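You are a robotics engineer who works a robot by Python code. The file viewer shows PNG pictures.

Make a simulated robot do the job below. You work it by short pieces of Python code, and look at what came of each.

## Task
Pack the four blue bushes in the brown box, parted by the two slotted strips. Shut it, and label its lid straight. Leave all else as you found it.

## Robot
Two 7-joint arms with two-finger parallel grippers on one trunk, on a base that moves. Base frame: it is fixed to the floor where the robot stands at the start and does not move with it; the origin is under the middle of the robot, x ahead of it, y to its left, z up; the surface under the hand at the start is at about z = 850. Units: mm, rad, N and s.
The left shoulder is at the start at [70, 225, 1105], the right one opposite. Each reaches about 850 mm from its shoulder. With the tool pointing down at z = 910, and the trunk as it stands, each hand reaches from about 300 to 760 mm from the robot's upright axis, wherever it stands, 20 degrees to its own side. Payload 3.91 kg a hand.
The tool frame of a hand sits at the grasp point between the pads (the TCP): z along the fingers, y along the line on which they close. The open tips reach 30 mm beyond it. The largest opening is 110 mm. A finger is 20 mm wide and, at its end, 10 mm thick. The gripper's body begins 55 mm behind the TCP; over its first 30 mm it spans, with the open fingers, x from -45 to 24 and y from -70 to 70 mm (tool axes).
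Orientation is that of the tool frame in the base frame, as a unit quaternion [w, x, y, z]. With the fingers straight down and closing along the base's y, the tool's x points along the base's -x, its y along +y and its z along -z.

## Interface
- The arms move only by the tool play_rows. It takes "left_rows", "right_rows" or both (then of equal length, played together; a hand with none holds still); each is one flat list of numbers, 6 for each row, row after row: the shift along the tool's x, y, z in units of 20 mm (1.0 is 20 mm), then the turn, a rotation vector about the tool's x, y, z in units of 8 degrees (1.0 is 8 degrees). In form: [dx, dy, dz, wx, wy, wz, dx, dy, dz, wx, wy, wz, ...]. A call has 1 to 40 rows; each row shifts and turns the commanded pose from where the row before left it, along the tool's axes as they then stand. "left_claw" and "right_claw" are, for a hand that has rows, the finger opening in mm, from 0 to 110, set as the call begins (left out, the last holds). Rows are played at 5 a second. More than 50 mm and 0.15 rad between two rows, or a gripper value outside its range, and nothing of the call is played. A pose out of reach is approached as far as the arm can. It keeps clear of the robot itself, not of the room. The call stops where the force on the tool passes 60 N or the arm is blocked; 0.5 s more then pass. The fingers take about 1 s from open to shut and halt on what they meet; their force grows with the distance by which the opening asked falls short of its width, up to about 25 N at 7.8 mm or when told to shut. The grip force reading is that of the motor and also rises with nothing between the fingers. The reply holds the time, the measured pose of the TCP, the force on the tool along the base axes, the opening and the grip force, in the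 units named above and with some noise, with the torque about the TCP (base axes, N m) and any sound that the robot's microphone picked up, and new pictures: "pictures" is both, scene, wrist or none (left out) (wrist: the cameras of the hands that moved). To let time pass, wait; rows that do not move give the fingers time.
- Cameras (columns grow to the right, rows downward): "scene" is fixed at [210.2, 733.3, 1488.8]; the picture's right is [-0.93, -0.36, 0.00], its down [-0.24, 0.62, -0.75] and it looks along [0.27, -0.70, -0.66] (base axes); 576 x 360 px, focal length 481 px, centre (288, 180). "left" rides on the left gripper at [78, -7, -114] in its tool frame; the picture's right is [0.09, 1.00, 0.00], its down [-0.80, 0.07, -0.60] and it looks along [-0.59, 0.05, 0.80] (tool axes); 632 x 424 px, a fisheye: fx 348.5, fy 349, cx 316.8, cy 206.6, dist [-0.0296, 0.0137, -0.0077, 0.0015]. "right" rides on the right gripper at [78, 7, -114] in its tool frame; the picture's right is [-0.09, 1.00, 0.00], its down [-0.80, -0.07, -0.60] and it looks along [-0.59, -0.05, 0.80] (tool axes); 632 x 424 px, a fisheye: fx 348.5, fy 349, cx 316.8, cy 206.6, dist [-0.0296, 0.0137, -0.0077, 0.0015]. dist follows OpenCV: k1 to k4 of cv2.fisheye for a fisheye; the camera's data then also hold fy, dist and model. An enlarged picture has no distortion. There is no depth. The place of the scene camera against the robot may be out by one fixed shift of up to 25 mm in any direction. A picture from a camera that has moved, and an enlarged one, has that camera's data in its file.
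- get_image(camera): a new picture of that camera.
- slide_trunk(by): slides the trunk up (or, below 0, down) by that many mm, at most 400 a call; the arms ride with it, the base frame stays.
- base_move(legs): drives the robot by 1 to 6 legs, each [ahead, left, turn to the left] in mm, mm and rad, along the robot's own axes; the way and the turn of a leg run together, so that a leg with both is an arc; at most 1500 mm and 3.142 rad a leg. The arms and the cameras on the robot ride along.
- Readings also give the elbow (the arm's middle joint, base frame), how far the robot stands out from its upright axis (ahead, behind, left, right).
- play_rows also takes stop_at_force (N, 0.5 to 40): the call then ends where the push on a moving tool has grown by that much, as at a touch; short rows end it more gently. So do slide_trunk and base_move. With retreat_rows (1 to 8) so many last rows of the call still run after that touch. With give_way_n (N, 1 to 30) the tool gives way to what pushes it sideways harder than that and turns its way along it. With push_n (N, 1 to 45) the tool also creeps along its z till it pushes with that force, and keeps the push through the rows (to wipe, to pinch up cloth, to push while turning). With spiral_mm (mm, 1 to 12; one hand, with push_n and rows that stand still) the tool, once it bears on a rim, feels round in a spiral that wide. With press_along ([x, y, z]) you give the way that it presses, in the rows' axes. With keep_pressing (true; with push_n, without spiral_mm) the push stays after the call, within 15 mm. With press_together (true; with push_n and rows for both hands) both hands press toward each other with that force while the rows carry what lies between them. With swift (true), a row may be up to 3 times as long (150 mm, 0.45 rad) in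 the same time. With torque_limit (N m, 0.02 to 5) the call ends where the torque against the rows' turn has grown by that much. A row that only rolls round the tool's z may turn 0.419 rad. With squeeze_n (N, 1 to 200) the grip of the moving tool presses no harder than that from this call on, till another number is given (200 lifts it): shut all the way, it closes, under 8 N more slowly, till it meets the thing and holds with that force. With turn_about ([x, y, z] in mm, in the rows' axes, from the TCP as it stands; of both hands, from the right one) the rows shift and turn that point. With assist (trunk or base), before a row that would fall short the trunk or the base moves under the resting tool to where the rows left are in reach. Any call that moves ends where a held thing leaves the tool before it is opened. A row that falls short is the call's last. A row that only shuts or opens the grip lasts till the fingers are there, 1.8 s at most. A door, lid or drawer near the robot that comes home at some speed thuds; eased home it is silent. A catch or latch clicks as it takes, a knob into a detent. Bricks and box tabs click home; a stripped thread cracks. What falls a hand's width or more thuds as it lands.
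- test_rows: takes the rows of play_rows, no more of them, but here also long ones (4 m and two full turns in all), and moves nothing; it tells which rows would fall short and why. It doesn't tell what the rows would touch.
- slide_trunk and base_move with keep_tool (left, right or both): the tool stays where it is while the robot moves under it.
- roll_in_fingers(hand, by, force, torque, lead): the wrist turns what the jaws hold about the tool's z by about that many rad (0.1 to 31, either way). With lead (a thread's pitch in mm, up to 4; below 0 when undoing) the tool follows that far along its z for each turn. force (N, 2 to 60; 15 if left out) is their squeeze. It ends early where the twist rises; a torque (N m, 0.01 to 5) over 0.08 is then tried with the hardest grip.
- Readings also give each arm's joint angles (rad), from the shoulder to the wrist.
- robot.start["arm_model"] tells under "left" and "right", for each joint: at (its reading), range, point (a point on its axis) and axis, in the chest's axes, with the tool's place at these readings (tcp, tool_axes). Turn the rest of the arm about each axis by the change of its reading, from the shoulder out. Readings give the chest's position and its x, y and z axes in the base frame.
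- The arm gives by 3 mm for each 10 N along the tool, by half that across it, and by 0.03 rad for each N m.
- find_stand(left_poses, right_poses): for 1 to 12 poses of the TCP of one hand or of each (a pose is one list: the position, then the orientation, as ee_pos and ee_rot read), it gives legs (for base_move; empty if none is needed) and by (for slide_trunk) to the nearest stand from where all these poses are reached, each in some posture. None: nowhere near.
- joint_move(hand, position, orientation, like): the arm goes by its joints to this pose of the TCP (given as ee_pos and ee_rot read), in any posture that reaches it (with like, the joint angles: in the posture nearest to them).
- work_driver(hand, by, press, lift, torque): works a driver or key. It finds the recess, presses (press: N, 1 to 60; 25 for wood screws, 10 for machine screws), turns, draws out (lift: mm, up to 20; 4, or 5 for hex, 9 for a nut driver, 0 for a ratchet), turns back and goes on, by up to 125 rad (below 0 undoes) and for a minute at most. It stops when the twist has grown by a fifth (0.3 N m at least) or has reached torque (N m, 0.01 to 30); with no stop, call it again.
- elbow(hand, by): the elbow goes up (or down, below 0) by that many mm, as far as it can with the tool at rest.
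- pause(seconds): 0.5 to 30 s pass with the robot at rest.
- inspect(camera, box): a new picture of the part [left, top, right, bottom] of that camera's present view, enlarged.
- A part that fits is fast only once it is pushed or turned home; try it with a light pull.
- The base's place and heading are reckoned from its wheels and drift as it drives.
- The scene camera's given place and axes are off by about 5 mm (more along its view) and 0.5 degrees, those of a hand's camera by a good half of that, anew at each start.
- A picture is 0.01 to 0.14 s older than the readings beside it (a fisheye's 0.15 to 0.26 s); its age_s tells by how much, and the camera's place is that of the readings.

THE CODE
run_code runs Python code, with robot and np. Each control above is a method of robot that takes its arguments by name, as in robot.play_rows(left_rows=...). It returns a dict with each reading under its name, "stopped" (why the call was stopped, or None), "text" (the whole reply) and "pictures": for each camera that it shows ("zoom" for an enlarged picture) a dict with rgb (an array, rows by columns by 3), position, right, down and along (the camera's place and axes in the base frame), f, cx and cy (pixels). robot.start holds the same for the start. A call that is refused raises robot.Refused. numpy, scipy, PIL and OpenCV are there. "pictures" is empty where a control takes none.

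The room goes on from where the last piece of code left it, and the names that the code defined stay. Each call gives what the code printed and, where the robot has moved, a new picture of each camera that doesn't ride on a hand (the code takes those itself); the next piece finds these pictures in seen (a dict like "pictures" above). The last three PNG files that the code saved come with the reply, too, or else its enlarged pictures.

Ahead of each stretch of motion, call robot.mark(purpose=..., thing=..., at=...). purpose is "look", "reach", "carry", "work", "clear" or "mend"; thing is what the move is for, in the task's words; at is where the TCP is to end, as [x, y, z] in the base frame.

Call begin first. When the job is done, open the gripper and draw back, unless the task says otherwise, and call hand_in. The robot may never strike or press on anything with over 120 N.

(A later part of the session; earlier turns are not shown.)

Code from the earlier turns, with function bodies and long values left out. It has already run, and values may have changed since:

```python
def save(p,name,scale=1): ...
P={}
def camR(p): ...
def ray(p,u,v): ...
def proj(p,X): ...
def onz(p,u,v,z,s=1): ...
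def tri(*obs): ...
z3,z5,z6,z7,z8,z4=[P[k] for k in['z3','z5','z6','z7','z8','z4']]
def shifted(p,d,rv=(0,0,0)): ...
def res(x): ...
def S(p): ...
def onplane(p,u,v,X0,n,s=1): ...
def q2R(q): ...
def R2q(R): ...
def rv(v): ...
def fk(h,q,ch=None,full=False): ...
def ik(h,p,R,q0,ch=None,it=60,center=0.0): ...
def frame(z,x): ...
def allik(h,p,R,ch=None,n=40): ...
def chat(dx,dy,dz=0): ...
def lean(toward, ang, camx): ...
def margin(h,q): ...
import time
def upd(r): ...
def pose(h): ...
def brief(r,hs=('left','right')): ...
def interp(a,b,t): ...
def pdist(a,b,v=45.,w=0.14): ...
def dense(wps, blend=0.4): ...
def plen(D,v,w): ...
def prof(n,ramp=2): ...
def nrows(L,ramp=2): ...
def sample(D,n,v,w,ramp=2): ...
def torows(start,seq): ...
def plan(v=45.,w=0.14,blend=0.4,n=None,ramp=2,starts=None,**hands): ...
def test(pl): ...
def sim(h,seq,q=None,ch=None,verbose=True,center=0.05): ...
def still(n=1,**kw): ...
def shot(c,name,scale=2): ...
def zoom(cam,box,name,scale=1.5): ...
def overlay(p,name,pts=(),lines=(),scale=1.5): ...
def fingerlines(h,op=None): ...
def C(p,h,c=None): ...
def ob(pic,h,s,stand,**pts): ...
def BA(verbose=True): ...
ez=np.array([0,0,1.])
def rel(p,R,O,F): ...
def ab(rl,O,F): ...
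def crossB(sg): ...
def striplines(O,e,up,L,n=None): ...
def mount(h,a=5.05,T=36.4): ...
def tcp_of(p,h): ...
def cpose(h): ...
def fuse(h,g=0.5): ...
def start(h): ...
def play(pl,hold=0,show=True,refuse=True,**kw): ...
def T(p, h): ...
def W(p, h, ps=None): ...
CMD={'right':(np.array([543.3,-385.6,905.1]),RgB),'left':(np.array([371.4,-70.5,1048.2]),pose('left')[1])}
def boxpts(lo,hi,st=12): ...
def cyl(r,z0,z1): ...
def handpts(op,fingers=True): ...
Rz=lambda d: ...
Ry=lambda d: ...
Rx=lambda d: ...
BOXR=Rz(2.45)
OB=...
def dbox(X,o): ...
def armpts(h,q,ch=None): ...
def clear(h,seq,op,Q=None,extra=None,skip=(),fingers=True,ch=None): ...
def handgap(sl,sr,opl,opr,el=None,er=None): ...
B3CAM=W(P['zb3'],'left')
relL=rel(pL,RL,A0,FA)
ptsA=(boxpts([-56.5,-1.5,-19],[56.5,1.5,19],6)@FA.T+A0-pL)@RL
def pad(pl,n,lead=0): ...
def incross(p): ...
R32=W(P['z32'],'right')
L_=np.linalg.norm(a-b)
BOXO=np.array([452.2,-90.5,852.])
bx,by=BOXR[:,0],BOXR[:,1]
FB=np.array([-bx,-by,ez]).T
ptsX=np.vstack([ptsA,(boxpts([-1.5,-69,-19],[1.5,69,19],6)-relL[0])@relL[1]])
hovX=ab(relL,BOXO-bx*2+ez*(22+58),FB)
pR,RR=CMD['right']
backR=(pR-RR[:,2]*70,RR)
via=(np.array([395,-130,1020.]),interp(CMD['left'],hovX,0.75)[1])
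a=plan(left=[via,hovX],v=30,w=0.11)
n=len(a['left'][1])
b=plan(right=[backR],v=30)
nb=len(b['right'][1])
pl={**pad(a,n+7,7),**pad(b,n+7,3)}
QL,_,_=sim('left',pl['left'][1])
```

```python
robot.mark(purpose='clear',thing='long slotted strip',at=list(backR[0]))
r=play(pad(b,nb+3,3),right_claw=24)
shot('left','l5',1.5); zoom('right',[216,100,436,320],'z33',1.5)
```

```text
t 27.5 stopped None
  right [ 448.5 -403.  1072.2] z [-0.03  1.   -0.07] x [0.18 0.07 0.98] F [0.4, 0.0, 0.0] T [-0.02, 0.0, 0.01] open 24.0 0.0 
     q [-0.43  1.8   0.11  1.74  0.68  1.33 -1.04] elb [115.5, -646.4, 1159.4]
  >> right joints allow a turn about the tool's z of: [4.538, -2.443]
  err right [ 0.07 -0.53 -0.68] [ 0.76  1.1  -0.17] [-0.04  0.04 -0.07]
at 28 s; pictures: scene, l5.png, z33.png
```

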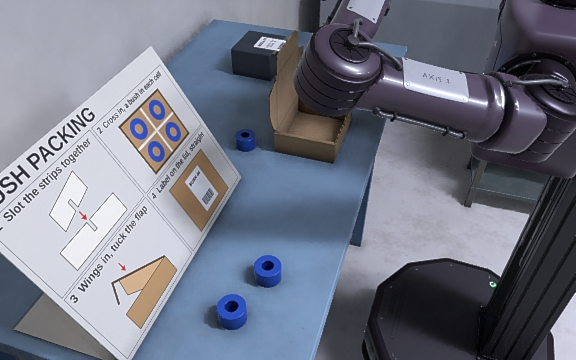

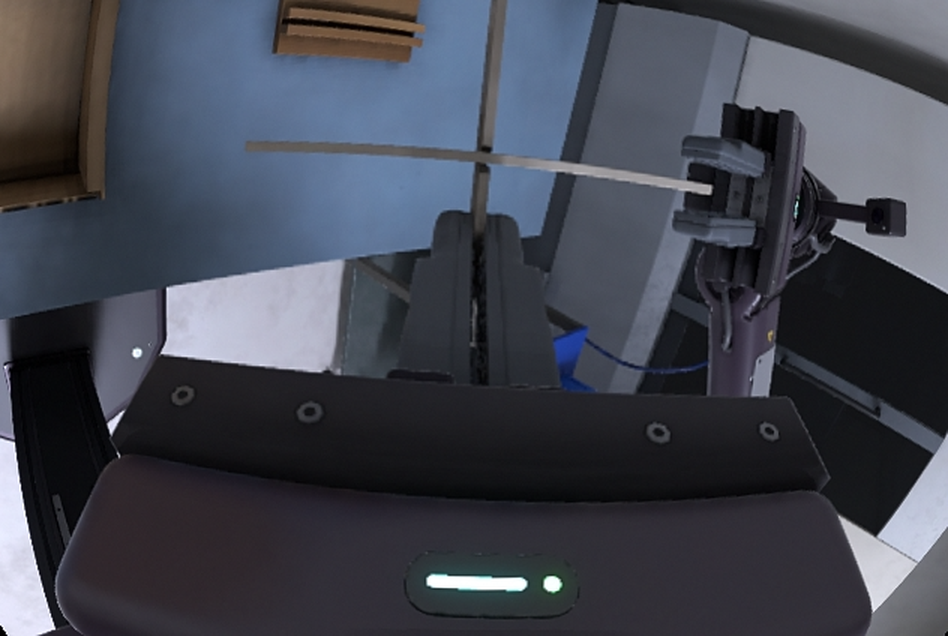

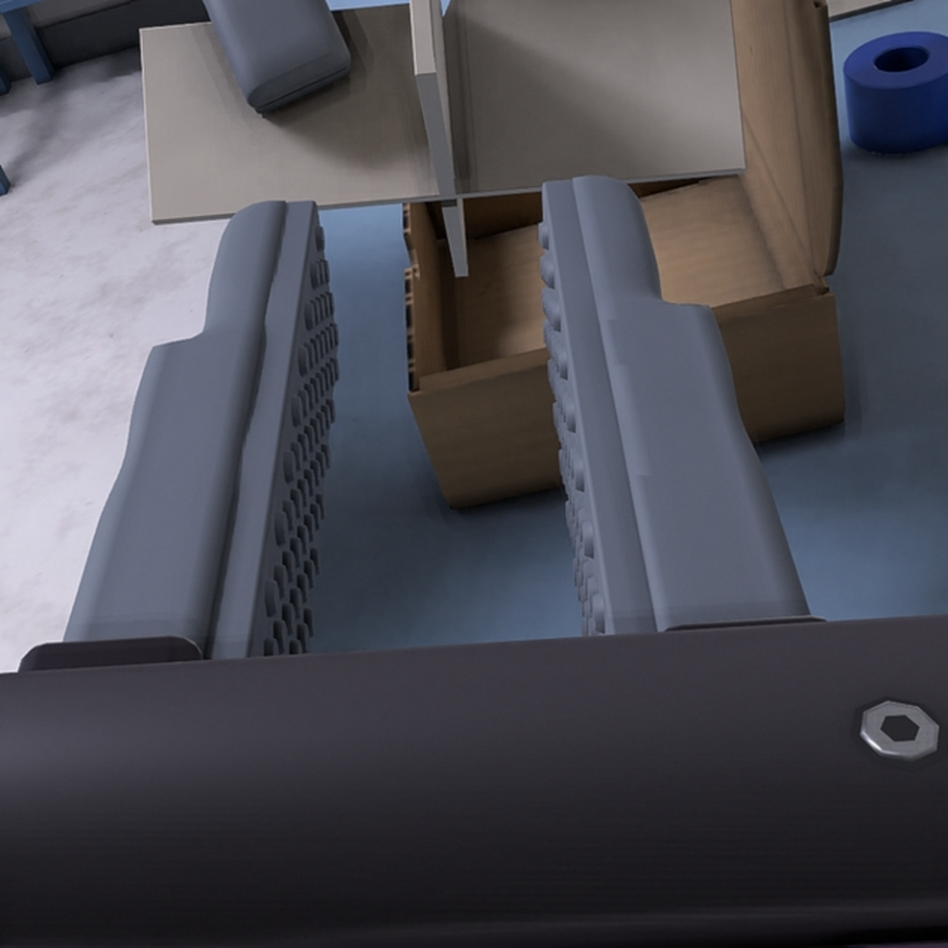

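```python
robot.mark(purpose='carry',thing='cross of slotted strips into the brown box',at=list(hovX[0]))
r=play(plan(left=[via,hovX],v=30,w=0.11),hold=2)
shot('left','l6'); zoom('left',[150,0,500,260],'z34',2)
def boxlines(O=None,R=None):
    O=BOXO if O is None else O; R=BOXR if R is None else R
    return [[O+R@np.array([x,y,z]) for x,y in[(-62.2,-76.2),(62.2,-76.2),(62.2,76.2),(-62.2,76.2),(-62.2,-76.2)]] for z in(50.3,3)]
overlay(W(P['z34'],'left'),'z34o',lines=boxlines(),scale=2)
```

```text
t 30.1 stopped None
  left [415.7 -91.  961.4] z [ 0.34  0.01 -0.94] x [0.94 0.04 0.34] F [-0.5, 0.0, -0.2] T [0.02, -0.01, 0.03] open 1.8 24.8 
     q [ 2.32  0.35 -1.9   2.14 -1.22  0.21  0.24] elb [288.5, 179.8, 1298.4]
  >> left joints allow a turn about the tool's z of: [3.491, -2.793]
  err left [1.13 1.11 0.65] [0.79 0.65 0.8 ] [-0.19 -0.1   0.06]
at 30 s; pictures: scene, l6.png, z34.png, z34o.png
```

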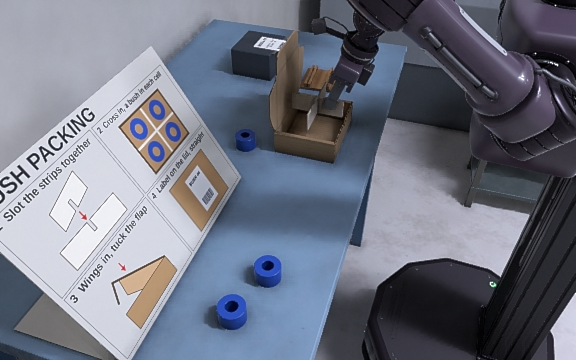

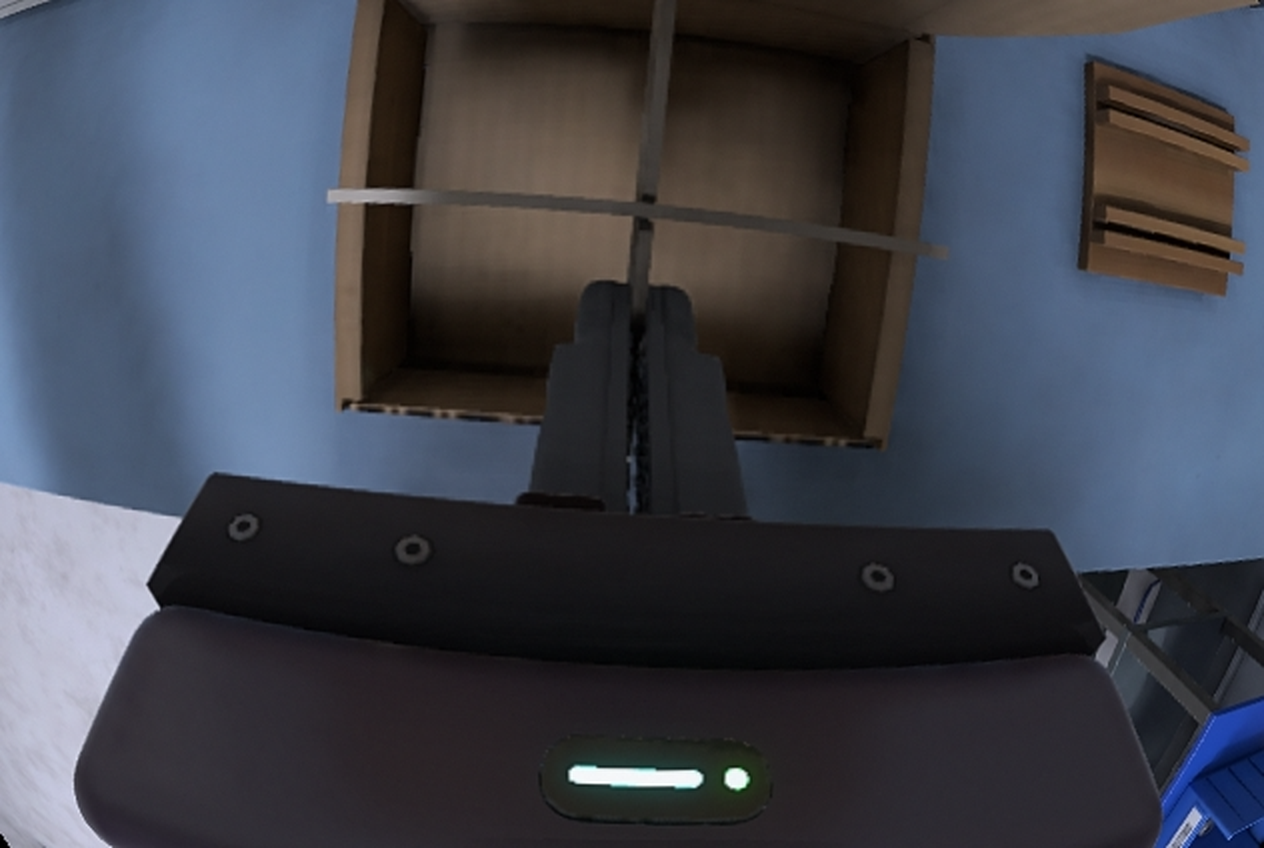

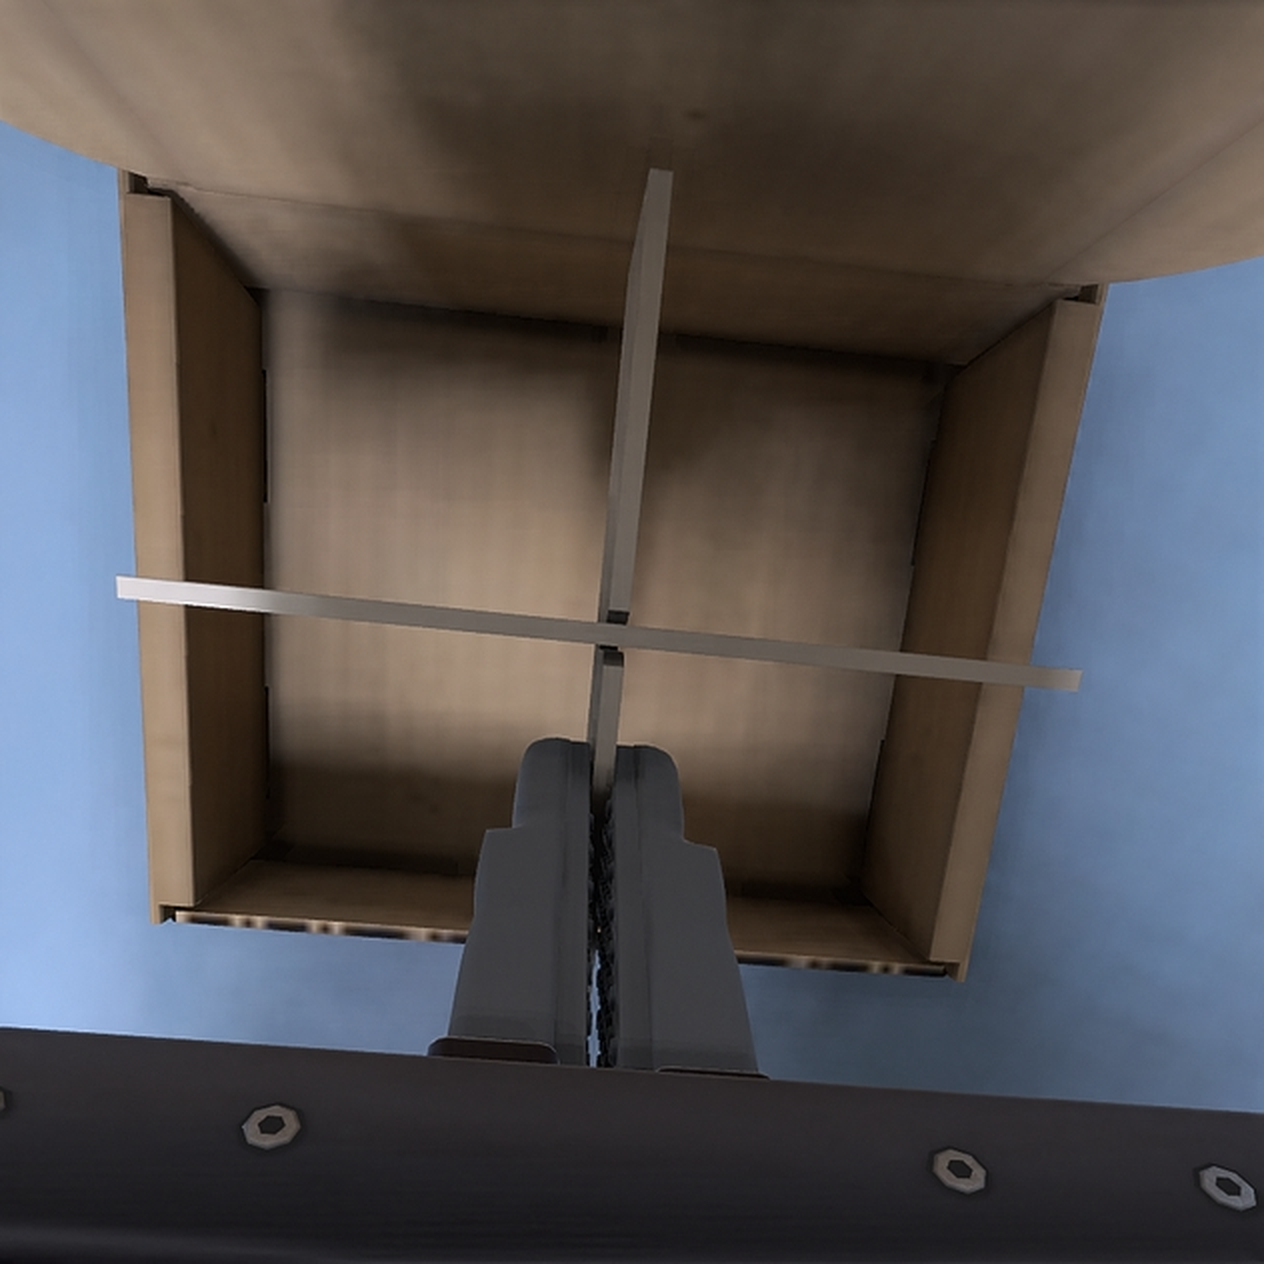

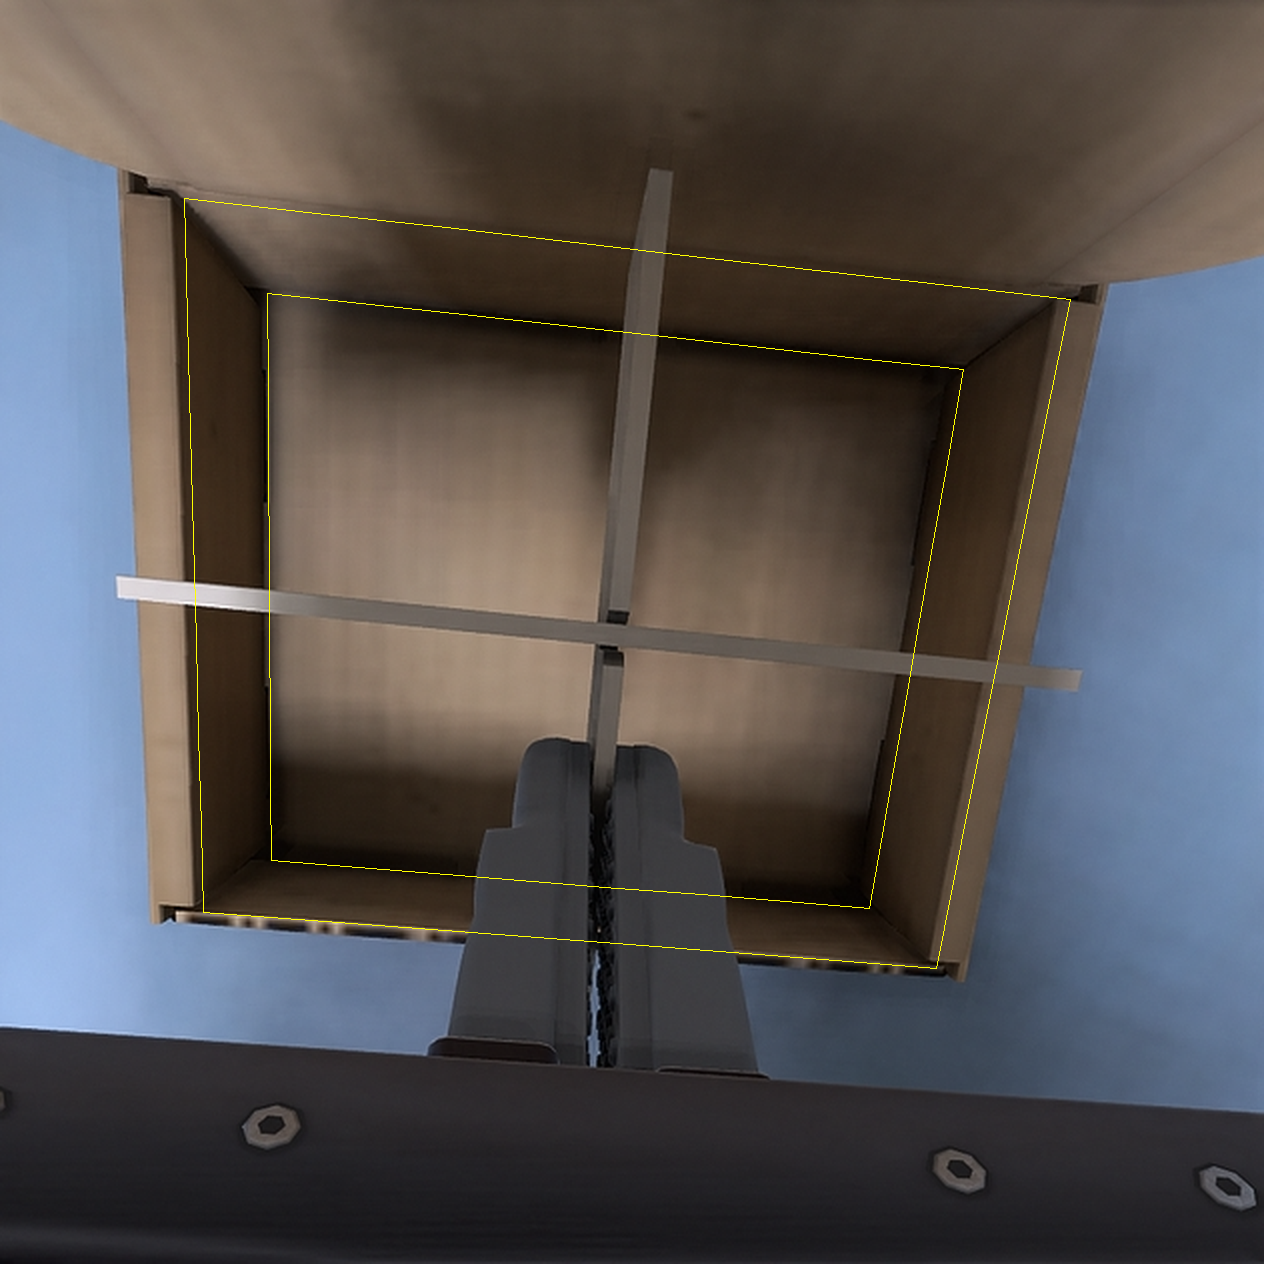

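```python
c=W(P['z34'],'left')
pts=[onz(c,u,v,902.3,2) for u,v in[(170,197),(1056,302),(931,961),(194,905)]]; print(pts)
fw=[onz(c,u,v,902.3,2) for u,v in[(177,911),(945,967)]]; bw=[onz(c,u,v,902.0,2) for u,v in[(186,187),(1049,283)]]; print(fw,bw)
cen=np.mean(pts,0); xc=((np.mean(fw,0)+np.mean(bw,0))/2-cen)@bx; cen=cen+bx*xc
print(cen,(np.mean(bw,0)-np.mean(fw,0))@bx,np.degrees(np.arctan2(*( (pts[0]+pts[1]-pts[2]-pts[3])[[1,0]]))),np.degrees(np.arctan2(-(pts[0]+pts[3]-pts[1]-pts[2])[0],(pts[0]+pts[3]-pts[1]-pts[2])[1])))
BOXO=np.array([cen[0],cen[1],852.])
for k in['lid','flap','box']: OB[k]=(BOXO,BOXR)+OB[k][2:]
mid=ab(relL,BOXO+bx*2.5+ez*(22+36),FB); low=ab(relL,BOXO+bx*3.5+ez*(22+6),FB); end=ab(relL,BOXO+bx*3.5+ez*(22-3),FB)
robot.mark(purpose='carry',thing='cross of slotted strips into the brown box',at=list(end[0]))
a=plan(left=[mid,low],v=5,ramp=1); b=plan(left=[end],v=2.2,ramp=0,starts={'left':low})
pl={'left':(a['left'][0],a['left'][1]+b['left'][1])}
r=play(pl,stop_at_force=2.5)
print('cross centre z',(CMD['left'][0]-FB@relL[0])-BOXO)
zoom('left',[100,0,550,280],'z35',2)
```

```text
[array([510.89,  -9.3 , 902.3 ]), array([ 516.83, -161.62,  902.3 ]), array([ 394.77, -167.74,  902.3 ]), array([388.15, -15.12, 902.3 ])]
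[array([386.46, -11.75, 902.3 ]), array([ 393.82, -171.02,  902.3 ])] [array([512.79, -11.78, 902.  ]), array([ 519.59, -159.74,  902.  ])]
[453.16 -88.42 902.3 ] 126.1732127313111 2.7933380042185942 2.359360899235688
t 34.1 stopped stopped in row 17 (left hand): the force on the tool changed by as much as was asked; the commanded pose now lies on the row's line, as far along as the tool got
  left [420.1 -88.6 903.1] z [ 0.34  0.01 -0.94] x [0.94 0.04 0.34] F [0.4, 0.0, -0.5] T [-0.02, 0.01, -0.02] open 1.8 24.8 
     q [ 2.21  0.31 -2.    2.14 -1.15  0.05  0.26] elb [310.2, 169.1, 1273.2]
  >> left joints allow a turn about the tool's z of: [3.491, -2.793] | stopped in row 17 (left hand): the force on the tool changed by as much as was asked; the commanded pose now lies on the row's line, as far along as the tool got
  err left [-0.92  1.2   3.35] [0.08 0.05 3.25] [-0.19 -0.1   0.06]
cross centre z [ 3.07  0.77 22.3 ]
at 34 s; pictures: scene, z35.png
```

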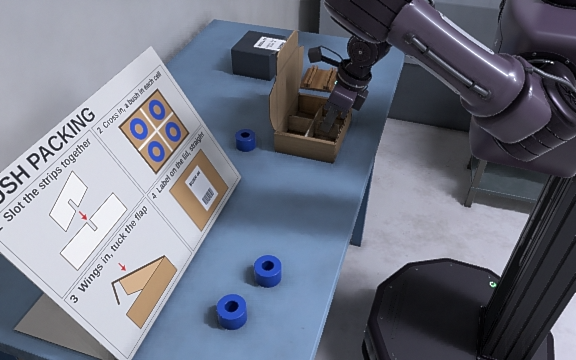

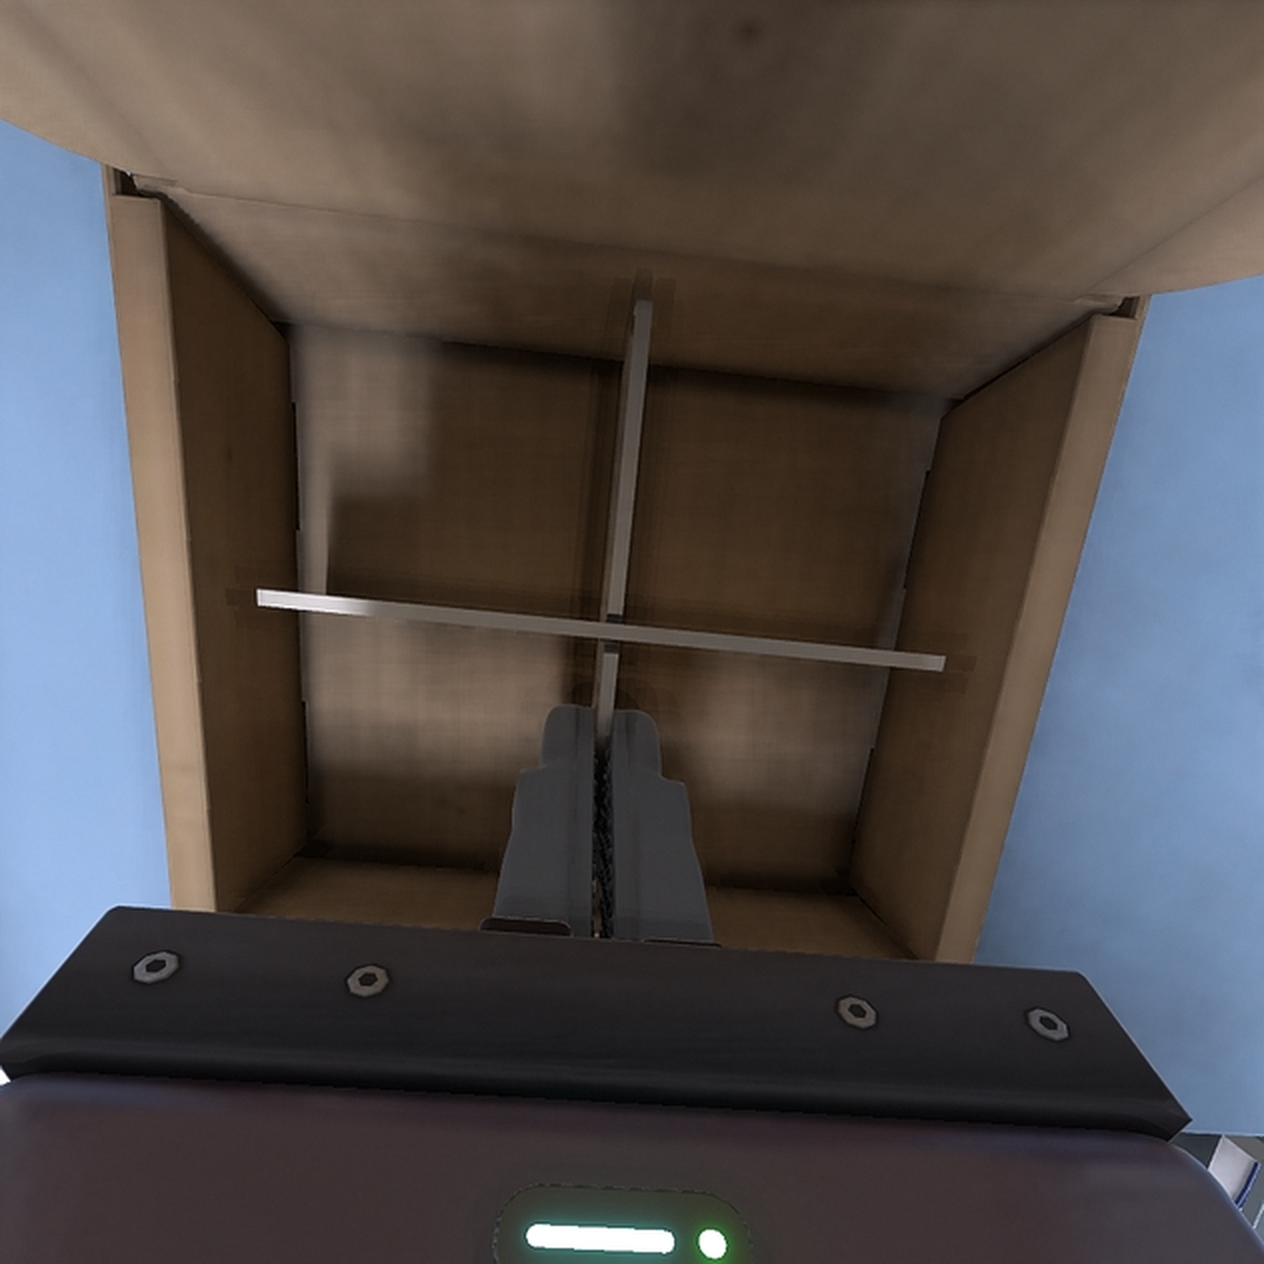

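```python
c=T(P['z23'],'right')
for u,v in[(147,580),(76,600),(816,536),(886,543),(175,440),(790,400),(30,770),(930,700)]: print(onplane(c,u,v,[9.5,0,0],[1,0,0],1.5))
c=W(P['z35'],'left')
print('B ends',[BOXR.T@(onz(c,u,v,893.2,2)-BOXO) for u,v in[(257,598),(943,663),(644,301)]])
print('rim',[BOXR.T@(onz(c,u,v,902.3,2)-BOXO) for u,v in[(160,199),(1093,315),(217,912),(937,961)]])
CELL={'FL':(-27,38),'FR':(-27,-37),'RL':(33,38),'RR':(33,-37)}
BU={1:np.array([402.5,313,882.5]),2:np.array([423.5,403,882.5]),3:np.array([581,0,882.5]),4:np.array([830,119,882.5])}
def bushgrip(top,R,depth=12): return top-ez*depth-30*R[:,2]
pL,RL=CMD['left']
for yw in(0,20,40):
    Rg=Rz(yw)@lean(-bx,12,bx); pg=bushgrip(BU[1],Rg)
    pl=plan(left=[(pL+ez*60-bx*10,RL),(np.array([400,200,1000.]),Rg),(pg+ez*55,Rg),(pg,Rg)]); print(yw,len(pl['left'][1])); Q,_,_=sim('left',pl['left'][1]); clear('left',pl['left'][1],60,Q)
```

```text
[  9.5  -23.35   2.95]
[  9.5  -28.12   0.96]
[ 9.5  23.69  2.06]
[ 9.5  28.23  0.44]
[  9.5  -24.03  24.26]
[ 9.5  24.6  22.77]
[  9.5  -27.68 -18.8 ]
[  9.5   27.72 -18.16]
B ends [array([ 3.56, 69.75, 41.2 ]), array([  3.45, -67.34,  41.2 ]), array([59.56,  0.44, 41.2 ])]
rim [array([61.66, 77.86, 50.3 ]), array([ 61.7 , -74.85,  50.3 ]), array([-58.77,  76.87,  50.3 ]), array([-58.65, -75.94,  50.3 ])]
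0 14
sim left maxerr 51.2 min margin 0.00 [ 2.71  1.14 -2.3   2.25 -1.47  0.34 -0.54] end [ 2.66  1.51 -2.57  1.93 -1.47  0.   -1.13]
clear left {'lid': (42.0, 0), 'flap': (34.0, 0), 'box': (-18.0, 0), 'table': (16.0, 13)}
20 14
sim left maxerr 49.0 min margin 0.00 [ 2.52  1.   -2.09  2.28 -1.47  0.31 -0.1 ] end [ 2.64  1.45 -2.57  1.96 -1.47 -0.03 -0.72]
clear left {'lid': (42.0, 0), 'flap': (34.0, 0), 'box': (-18.0, 0), 'table': (16.0, 13)}
40 14
sim left maxerr 47.1 min margin 0.00 [ 2.54  0.93 -2.13  2.27 -1.47  0.32  0.16] end [ 2.6   1.37 -2.57  1.97 -1.47 -0.03 -0.31]
clear left {'lid': (42.0, 0), 'flap': (34.0, 0), 'box': (-18.0, 0), 'table': (16.0, 13)}
at 34 s; pictures: none, as the robot has not moved
```

```python
Rg=Rz(20)@lean(-bx,12,bx); pg=bushgrip(BU[1],Rg)
pl=plan(left=[(pL+ez*60-bx*10,RL),(np.array([400,200,1000.]),Rg),(pg+ez*55,Rg),(pg,Rg)]); test(pl)
pg2=bushgrip(BU[2],Rg)
pl2=plan(left=[(pL+ez*60-bx*10,RL),(np.array([400,280,1000.]),Rg),(pg2+ez*55,Rg),(pg2,Rg)]); test(pl2)
for dz in(100,180,260):
    ch=chat(0,0,dz); print('trunk +',dz)
    Q,_,_=sim('left',[pl['left'][0]]*6+pl['left'][1],ch=ch,center=0.15); Q,_,_=sim('left',[pl2['left'][0]]*6+pl2['left'][1],ch=ch,center=0.15)
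```

```text
TEST n= 14 left hand would fall short: row 10, 11, 12 (row 10: joint 3, 5 at its end (1 is at the shoulder); short by 41.0 mm and 0.017 rad; another posture of the arm reaches the last pose; with assist the robot looks for a place from which the rows are in reach)
TEST n= 16 left hand would fall short: row 10, 11, 12, 13, 14 (row 10: joint 3, 5 at its end (1 is at the shoulder); short by 43.0 mm and 0.035 rad; another posture of the arm reaches the last pose; with assist the robot looks for a place from which the rows are in reach)
trunk + 100
sim left maxerr 4.8 min margin 0.00 [ 2.32  1.32 -2.21  2.24 -1.47 -0.01 -0.32] end [ 1.76  1.6  -1.92  1.99 -1.28 -0.21 -0.81]
sim left maxerr 18.4 min margin 0.00 [ 2.27  1.36 -2.16  2.24 -1.47 -0.05 -0.4 ] end [ 1.3   1.6  -1.46  1.69 -1.23 -0.11 -1.1 ]
trunk + 180
sim left maxerr 0.1 min margin 0.12 [ 1.77  1.36 -1.91  2.18 -1.35 -0.25 -0.38] end [ 1.27  1.53 -1.7   1.89 -1.   -0.28 -0.87]
sim left maxerr 0.1 min margin 0.13 [ 1.68  1.49 -1.79  2.13 -1.34 -0.24 -0.59] end [ 1.2   1.52 -1.61  1.6  -0.98 -0.12 -1.11]
trunk + 260
sim left maxerr 0.1 min margin 0.19 [ 1.33  0.49 -1.81  1.93 -1.28 -0.66 -0.07] end [ 0.96  1.4  -1.6   1.73 -0.78 -0.32 -0.95]
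sim left maxerr 0.1 min margin 0.20 [ 1.32  0.49 -1.82  1.94 -1.27 -0.67 -0.09] end [ 0.92  1.39 -1.52  1.45 -0.78 -0.13 -1.15]
at 34 s; pictures: scene
```

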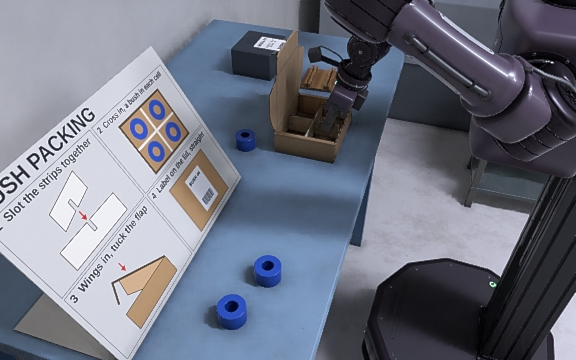

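```python
def cellpos(k): return BOXO+BOXR@np.array([*CELL[k],33.5])
def solve(h,p,R,seeds,ch):
    best=None
    for q0 in seeds:
        q,e,a=ik(h,p,R,q0,ch,it=40)
        if e>1 or a>0.01: continue
        q,e,a=ik(h,p,R,q,ch,it=20,center=0.25); q,e,a=ik(h,p,R,q,ch,it=15)
        if e<1 and a<0.01 and(best is None or margin(h,q)>margin(h,best)): best=q
    return best
def clr(h,p,R,q,ch,op=60,keys=('lid','flap','board','wall')):
    X=handpts(op)@R.T+p; A=armpts(h,q,ch)
    return min(min(dbox(X,OB[k]).min(),dbox(A,OB[k]).min()-55) for k in keys)
seedsR=[np.array([-.4,2.0,.3,1.5,-.8,.3,2.0]),np.array([.8,1.5,-1.2,1.6,-.8,0,2.3]),np.array([.8,1.5,-1.2,1.6,-.8,0,1.0])]
t0=time.time()
for dz in(100,180):
  for b in[(130,-130),(200,-130),(130,-20),(200,-20),(130,80)]:
    ch=chat(b[0],b[1]+130,dz); out=[]
    for lam in(28,):
      for az in(180,210,240):
        t=np.array([np.cos(np.radians(az)),np.sin(np.radians(az)),0]); R=lean(t,lam,t); p=bushgrip(BU[4],R)
        q=solve('right',p,R,seedsR,ch)
        if q is not None: out.append(('b4',az,round(margin('right',q),2),round(clr('right',p,R,q,ch))))
      for az in(250,280,310):
        t=np.array([np.cos(np.radians(az)),np.sin(np.radians(az)),0]); R=lean(t,20,t); p=bushgrip(BU[3],R)
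        q=solve('right',p,R,seedsR,ch)
        if q is not None: out.append(('b3',az,round(margin('right',q),2),round(clr('right',p,R,q,ch))))
      for k in('RL','RR'):
        R=lean(-bx,lam,-bx); p=bushgrip(cellpos(k),R); q=solve('right',p,R,seedsR,ch)
        out.append((k,None if q is None else round(margin('right',q),2)))
    print(dz,b,[tuple(float(y) if isinstance(y,np.floating) else y for y in o) for o in out])
print(time.time()-t0)
```

```text
100 (130, -130) [('b3', 250, 0.34, -20), ('b3', 280, 0.36, 5), ('b3', 310, 0.33, 21), ('RL', None), ('RR', None)]
100 (200, -130) [('b3', 250, 0.34, -20), ('b3', 280, 0.38, 5), ('b3', 310, 0.37, 21), ('RL', None), ('RR', None)]
100 (130, -20) [('b4', 210, 0.08, -29), ('b4', 240, 0.0, 23), ('b3', 250, 0.34, -20), ('b3', 280, 0.36, 5), ('b3', 310, 0.34, 21), ('RL', None), ('RR', None)]
100 (200, -20) [('b4', 180, 0.12, -49), ('b4', 210, 0.3, 9), ('b4', 240, 0.33, 39), ('b3', 250, 0.34, -20), ('b3', 280, 0.36, 5), ('b3', 310, 0.36, 21), ('RL', None), ('RR', None)]
100 (130, 80) [('b4', 180, 0.3, -22), ('b4', 210, 0.43, 2), ('b4', 240, 0.35, 36), ('b3', 250, 0.32, -20), ('b3', 280, 0.32, 5), ('b3', 310, 0.3, 21), ('RL', None), ('RR', None)]
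180 (130, -130) [('b3', 250, 0.36, -20), ('b3', 280, 0.36, 5), ('b3', 310, 0.31, 21), ('RL', None), ('RR', None)]
180 (200, -130) [('b3', 250, 0.34, -20), ('b3', 280, 0.37, 5), ('b3', 310, 0.35, 21), ('RL', 0.24), ('RR', 0.31)]
180 (130, -20) [('b3', 250, 0.38, -20), ('b3', 280, 0.37, 5), ('b3', 310, 0.33, 21), ('RL', None), ('RR', 0.0)]
180 (200, -20) [('b4', 180, 0.12, -18), ('b4', 210, 0.27, 14), ('b4', 240, 0.26, 61), ('b3', 250, 0.36, -20), ('b3', 280, 0.37, 5), ('b3', 310, 0.35, 21), ('RL', 0.23), ('RR', 0.1)]
180 (130, 80) [('b4', 180, 0.27, -25), ('b4', 210, 0.37, 14), ('b4', 240, 0.25, 32), ('b3', 250, 0.39, -20), ('b3', 280, 0.36, 5), ('b3', 310, 0.31, 21), ('RL', 0.22), ('RR', 0.15)]
15.370128631591797
at 34 s; pictures: none, as the robot has not moved
```

```python
t0=time.time()
for b,dz in[((0,-130),180),((130,-20),150),((180,20),180)]:
    ch=chat(b[0],b[1]+130,dz); print('stand',b,dz)
    for h in('right','left'):
        for nm,lam,cx in(('camback15',15,-bx),('camback28',28,-bx),('camfar30',30,bx)):
            for k in('RL',) if h=='right' else('RR',):
                R=lean(-bx,lam,cx); p=bushgrip(cellpos(k),R)
                print('  ',h,nm,k,[(np.round(q,1).tolist(),round(float(margin(h,q)),2)) for q in allik(h,p,R,ch,n=10)])
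print(time.time()-t0)
```

```text
stand (0, -130) 180
   right camback15 RL [([1.8, -0.3, -2.3, 1.4, -0.8, 0.1, -3.0], 0.0), ([0.4, -0.1, -0.8, 1.5, -0.0, -1.6, 0.8], 0.29), ([0.4, -0.1, -0.7, 1.5, -0.4, -1.6, 1.1], 0.27), ([0.4, -0.1, -0.9, 1.5, 0.6, -1.6, 0.3], 0.29)]
   right camback28 RL [([1.7, -0.2, -2.3, 1.5, -0.9, -0.3, -3.0], 0.03), ([0.5, 0.1, -1.0, 1.6, -0.5, -1.5, 1.4], 0.48), ([0.4, 0.0, -1.1, 1.6, 0.7, -1.5, 0.4], 0.42)]
   right camfar30 RL [([1.3, 0.0, -1.7, 1.5, -1.3, -0.8, -0.2], 0.21), ([0.2, -0.3, -0.9, 1.5, 1.3, -1.1, 2.6], 0.08), ([0.5, 0.1, -1.0, 1.6, -0.4, -1.5, -1.7], 0.51), ([0.5, 0.1, -1.0, 1.6, -0.8, -1.5, -1.4], 0.49)]
   left camback15 RR [([1.9, -0.0, -2.4, 1.7, -0.8, -0.0, -3.0], 0.0), ([0.2, -0.0, -0.6, 1.7, -0.3, -1.7, 0.9], 0.33)]
   left camback28 RR [([1.8, -0.0, -2.3, 1.7, -0.9, -0.4, -2.9], 0.07), ([0.3, 0.2, -0.8, 1.8, -0.5, -1.5, 1.4], 0.5), ([0.1, -0.3, -0.7, 1.6, 1.5, -1.1, -0.8], 0.0)]
   left camfar30 RR [([1.4, 0.3, -1.8, 1.7, -1.2, -0.8, -0.1], 0.23), ([0.1, -0.3, -0.7, 1.7, 1.4, -1.1, 2.4], 0.07), ([0.4, 0.3, -0.9, 1.8, -0.5, -1.5, -1.7], 0.52)]
stand (130, -20) 150
   right camback15 RL [([1.9, 0.1, -2.2, 2.1, -1.0, -0.3, -2.8], 0.18), ([0.1, 0.3, -0.9, 2.2, 0.2, -1.8, 0.7], 0.21)]
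   right camback28 RL [([1.8, -0.0, -2.2, 2.2, -1.2, -0.6, -2.6], 0.31), ([0.1, 0.5, -0.9, 2.2, -0.5, -1.6, 1.4], 0.27)]
   right camfar30 RL [([-0.5, -0.4, -0.8, 2.2, 1.4, -0.7, 2.0], 0.03), ([0.3, 0.6, -1.2, 2.3, 0.0, -1.6, -1.9], 0.25), ([0.2, 0.6, -1.1, 2.3, -0.3, -1.6, -1.7], 0.26), ([0.1, 0.5, -0.9, 2.2, -0.7, -1.6, -1.5], 0.27)]
   left camback15 RR [([1.8, -0.3, -2.1, 1.7, -1.1, -0.1, -2.7], 0.12), ([0.3, 0.0, -1.1, 1.8, 0.1, -1.9, 1.1], 0.16)]
   left camback28 RR [([1.7, -0.4, -2.1, 1.8, -1.3, -0.3, -2.5], 0.02), ([0.5, 0.1, -1.3, 1.9, -0.0, -1.8, 1.4], 0.22)]
   left camfar30 RR [([0.5, 0.1, -1.4, 1.9, 0.0, -1.8, -1.7], 0.23), ([0.4, 0.1, -1.3, 1.9, -0.3, -1.8, -1.5], 0.22)]
stand (180, 20) 180
   right camback15 RL [([1.7, 0.2, -2.2, 2.3, -1.1, -0.5, -2.8], 0.21), ([-0.3, 0.4, -0.6, 2.3, -0.4, -1.7, 1.1], 0.21), ([-0.2, 0.5, -0.8, 2.3, -0.1, -1.7, 0.9], 0.2)]
   right camback28 RL [([1.7, -0.0, -2.3, 2.3, -1.3, -0.8, -2.4], 0.21), ([0.2, 0.8, -1.1, 2.3, -0.5, -1.5, 1.8], 0.17), ([-0.6, -0.1, -0.8, 2.3, 1.3, -0.8, -1.0], 0.15)]
   right camfar30 RL [([-0.7, -0.1, -0.8, 2.3, 1.2, -0.8, 2.3], 0.22), ([0.6, 0.8, -1.6, 2.4, 0.0, -1.5, -1.6], 0.16), ([0.3, 0.7, -1.2, 2.3, -0.8, -1.5, -1.1], 0.18)]
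   left camback15 RR [([1.6, -0.4, -2.0, 1.6, -1.3, -0.3, -2.7], 0.0), ([0.3, -0.0, -1.3, 1.7, 0.0, -1.8, 1.3], 0.2)]
   left camback28 RR [([0.5, 0.0, -1.5, 1.8, 0.0, -1.8, 1.6], 0.23)]
   left camfar30 RR [([0.5, 0.0, -1.6, 1.8, -0.0, -1.8, -1.5], 0.23), ([0.5, 0.0, -1.5, 1.8, -0.3, -1.8, -1.3], 0.23)]
26.342833757400513
at 34 s; pictures: none, as the robot has not moved
```

```python
robot.mark(purpose='clear',thing='cross of slotted strips',at=list(CMD['left'][0]+ez*170))
r=still(2,left_claw=14)
r=upd(robot.slide_trunk(by=170)); brief(r); print(r['trunk travel left (down, up)'])
CMD={}; fuse('left'); fuse('right')
shot('left','l7',1.5)
for yw in(10,35):
    Rg=Rz(yw)@lean(-bx,13,bx); pg=bushgrip(BU[1],Rg)
    pl=plan(left=[(np.array([410,200,1010.]),Rg),(pg+ez*50,Rg),(pg,Rg)]); Q,_,_=sim('left',pl['left'][1]); clear('left',pl['left'][1],60,Q); test(pl)
```

```text
t 35.0 stopped None
  left [420.9 -89.1 902. ] z [ 0.34  0.01 -0.94] x [0.94 0.04 0.34] F [-0.3, 0.0, 0.6] T [0.0, -0.01, -0.01] open 13.8 0.0 
     q [ 2.21  0.31 -2.    2.14 -1.15  0.05  0.26] elb [312.6, 167.6, 1272.9]
  >> left joints allow a turn about the tool's z of: [3.491, -2.793]
t 37.6 stopped None
  left [ 421.3  -89.3 1071.3] z [ 0.34  0.01 -0.94] x [0.94 0.04 0.34] F [0.2, 0.2, 0.6] T [0.01, 0.01, -0.02] open 13.8 0.0 
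     q [ 2.21  0.31 -2.    2.14 -1.15  0.06  0.26] elb [309.5, 169.6, 1439.4]
  right [ 449.  -402.2 1242.3] z [-0.03  1.   -0.07] x [0.18 0.08 0.98] F [0.3, -0.4, -0.2] T [0.04, 0.03, 0.02] open 24.0 0.0 
     q [-0.42  1.8   0.1   1.74  0.69  1.33 -1.03] elb [118.6, -643.4, 1329.4]
[-771.0, 169.0]
sim left maxerr 0.0 min margin 0.15 [ 2.09  1.37 -2.17  2.19 -1.31 -0.17 -0.57] end [ 1.65  1.58 -2.05  1.92 -0.99 -0.25 -1.07]
clear left {'lid': (72.0, 3), 'flap': (73.0, 2), 'table': (16.0, 12)}
TEST n= 13 every row is in reach
sim left maxerr 0.0 min margin 0.11 [ 2.11  1.25 -2.22  2.18 -1.36 -0.17 -0.06] end [ 1.67  1.5  -2.08  1.92 -1.06 -0.33 -0.54]
clear left {'lid': (65.0, 3), 'flap': (68.0, 3), 'table': (16.0, 12)}
TEST n= 13 every row is in reach
at 38 s; pictures: scene, l7.png
```

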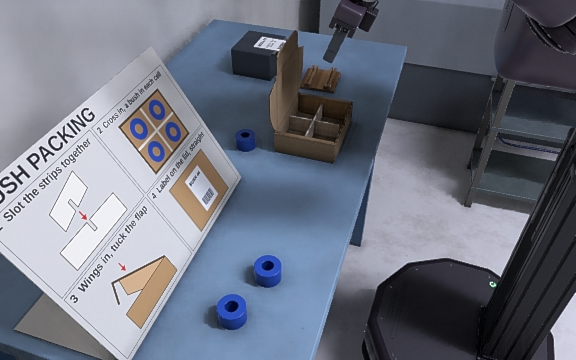

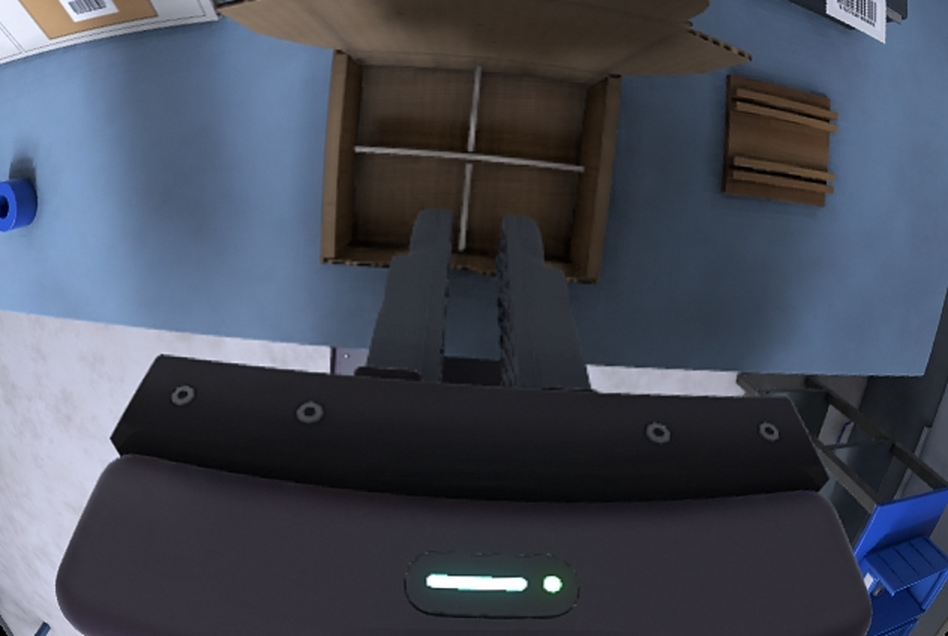

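```python
zoom('left',[200,20,430,200],'z36',2); X36=W(P['z36'],'left')
RgL=lean(-bx,13,bx); pg=bushgrip(BU[1],RgL)
robot.mark(purpose='reach',thing='blue bush 1',at=list(pg))
pl=plan(left=[(np.array([400,230,1010.]),RgL),(pg+ez*35,RgL)]); rt=test(pl)
if 'every row' in rt['text']:
    r=play(pl,hold=2,left_claw=64)
    zoom('left',[156,0,476,260],'z37',2)
```

```text
TEST n= 12 every row is in reach
t 41.3 stopped None
  left [396.8 312.9 935.1] z [ 0.23  0.01 -0.97] x [0.97 0.04 0.23] F [-0.6, 0.4, -0.1] T [0.02, -0.01, 0.0] open 64.0 0.0 
     q [ 2.02  1.65 -2.29  1.95 -1.11 -0.21 -1.26] elb [70.5, 397.0, 1259.2]
  >> left joints allow a turn about the tool's z of: [1.745, -4.189]
  err left [1.04 0.19 0.37] [ 2.89 -1.25  1.49] [ 0.31 -0.09 -0.11]
at 41 s; pictures: scene, z36.png, z37.png
```

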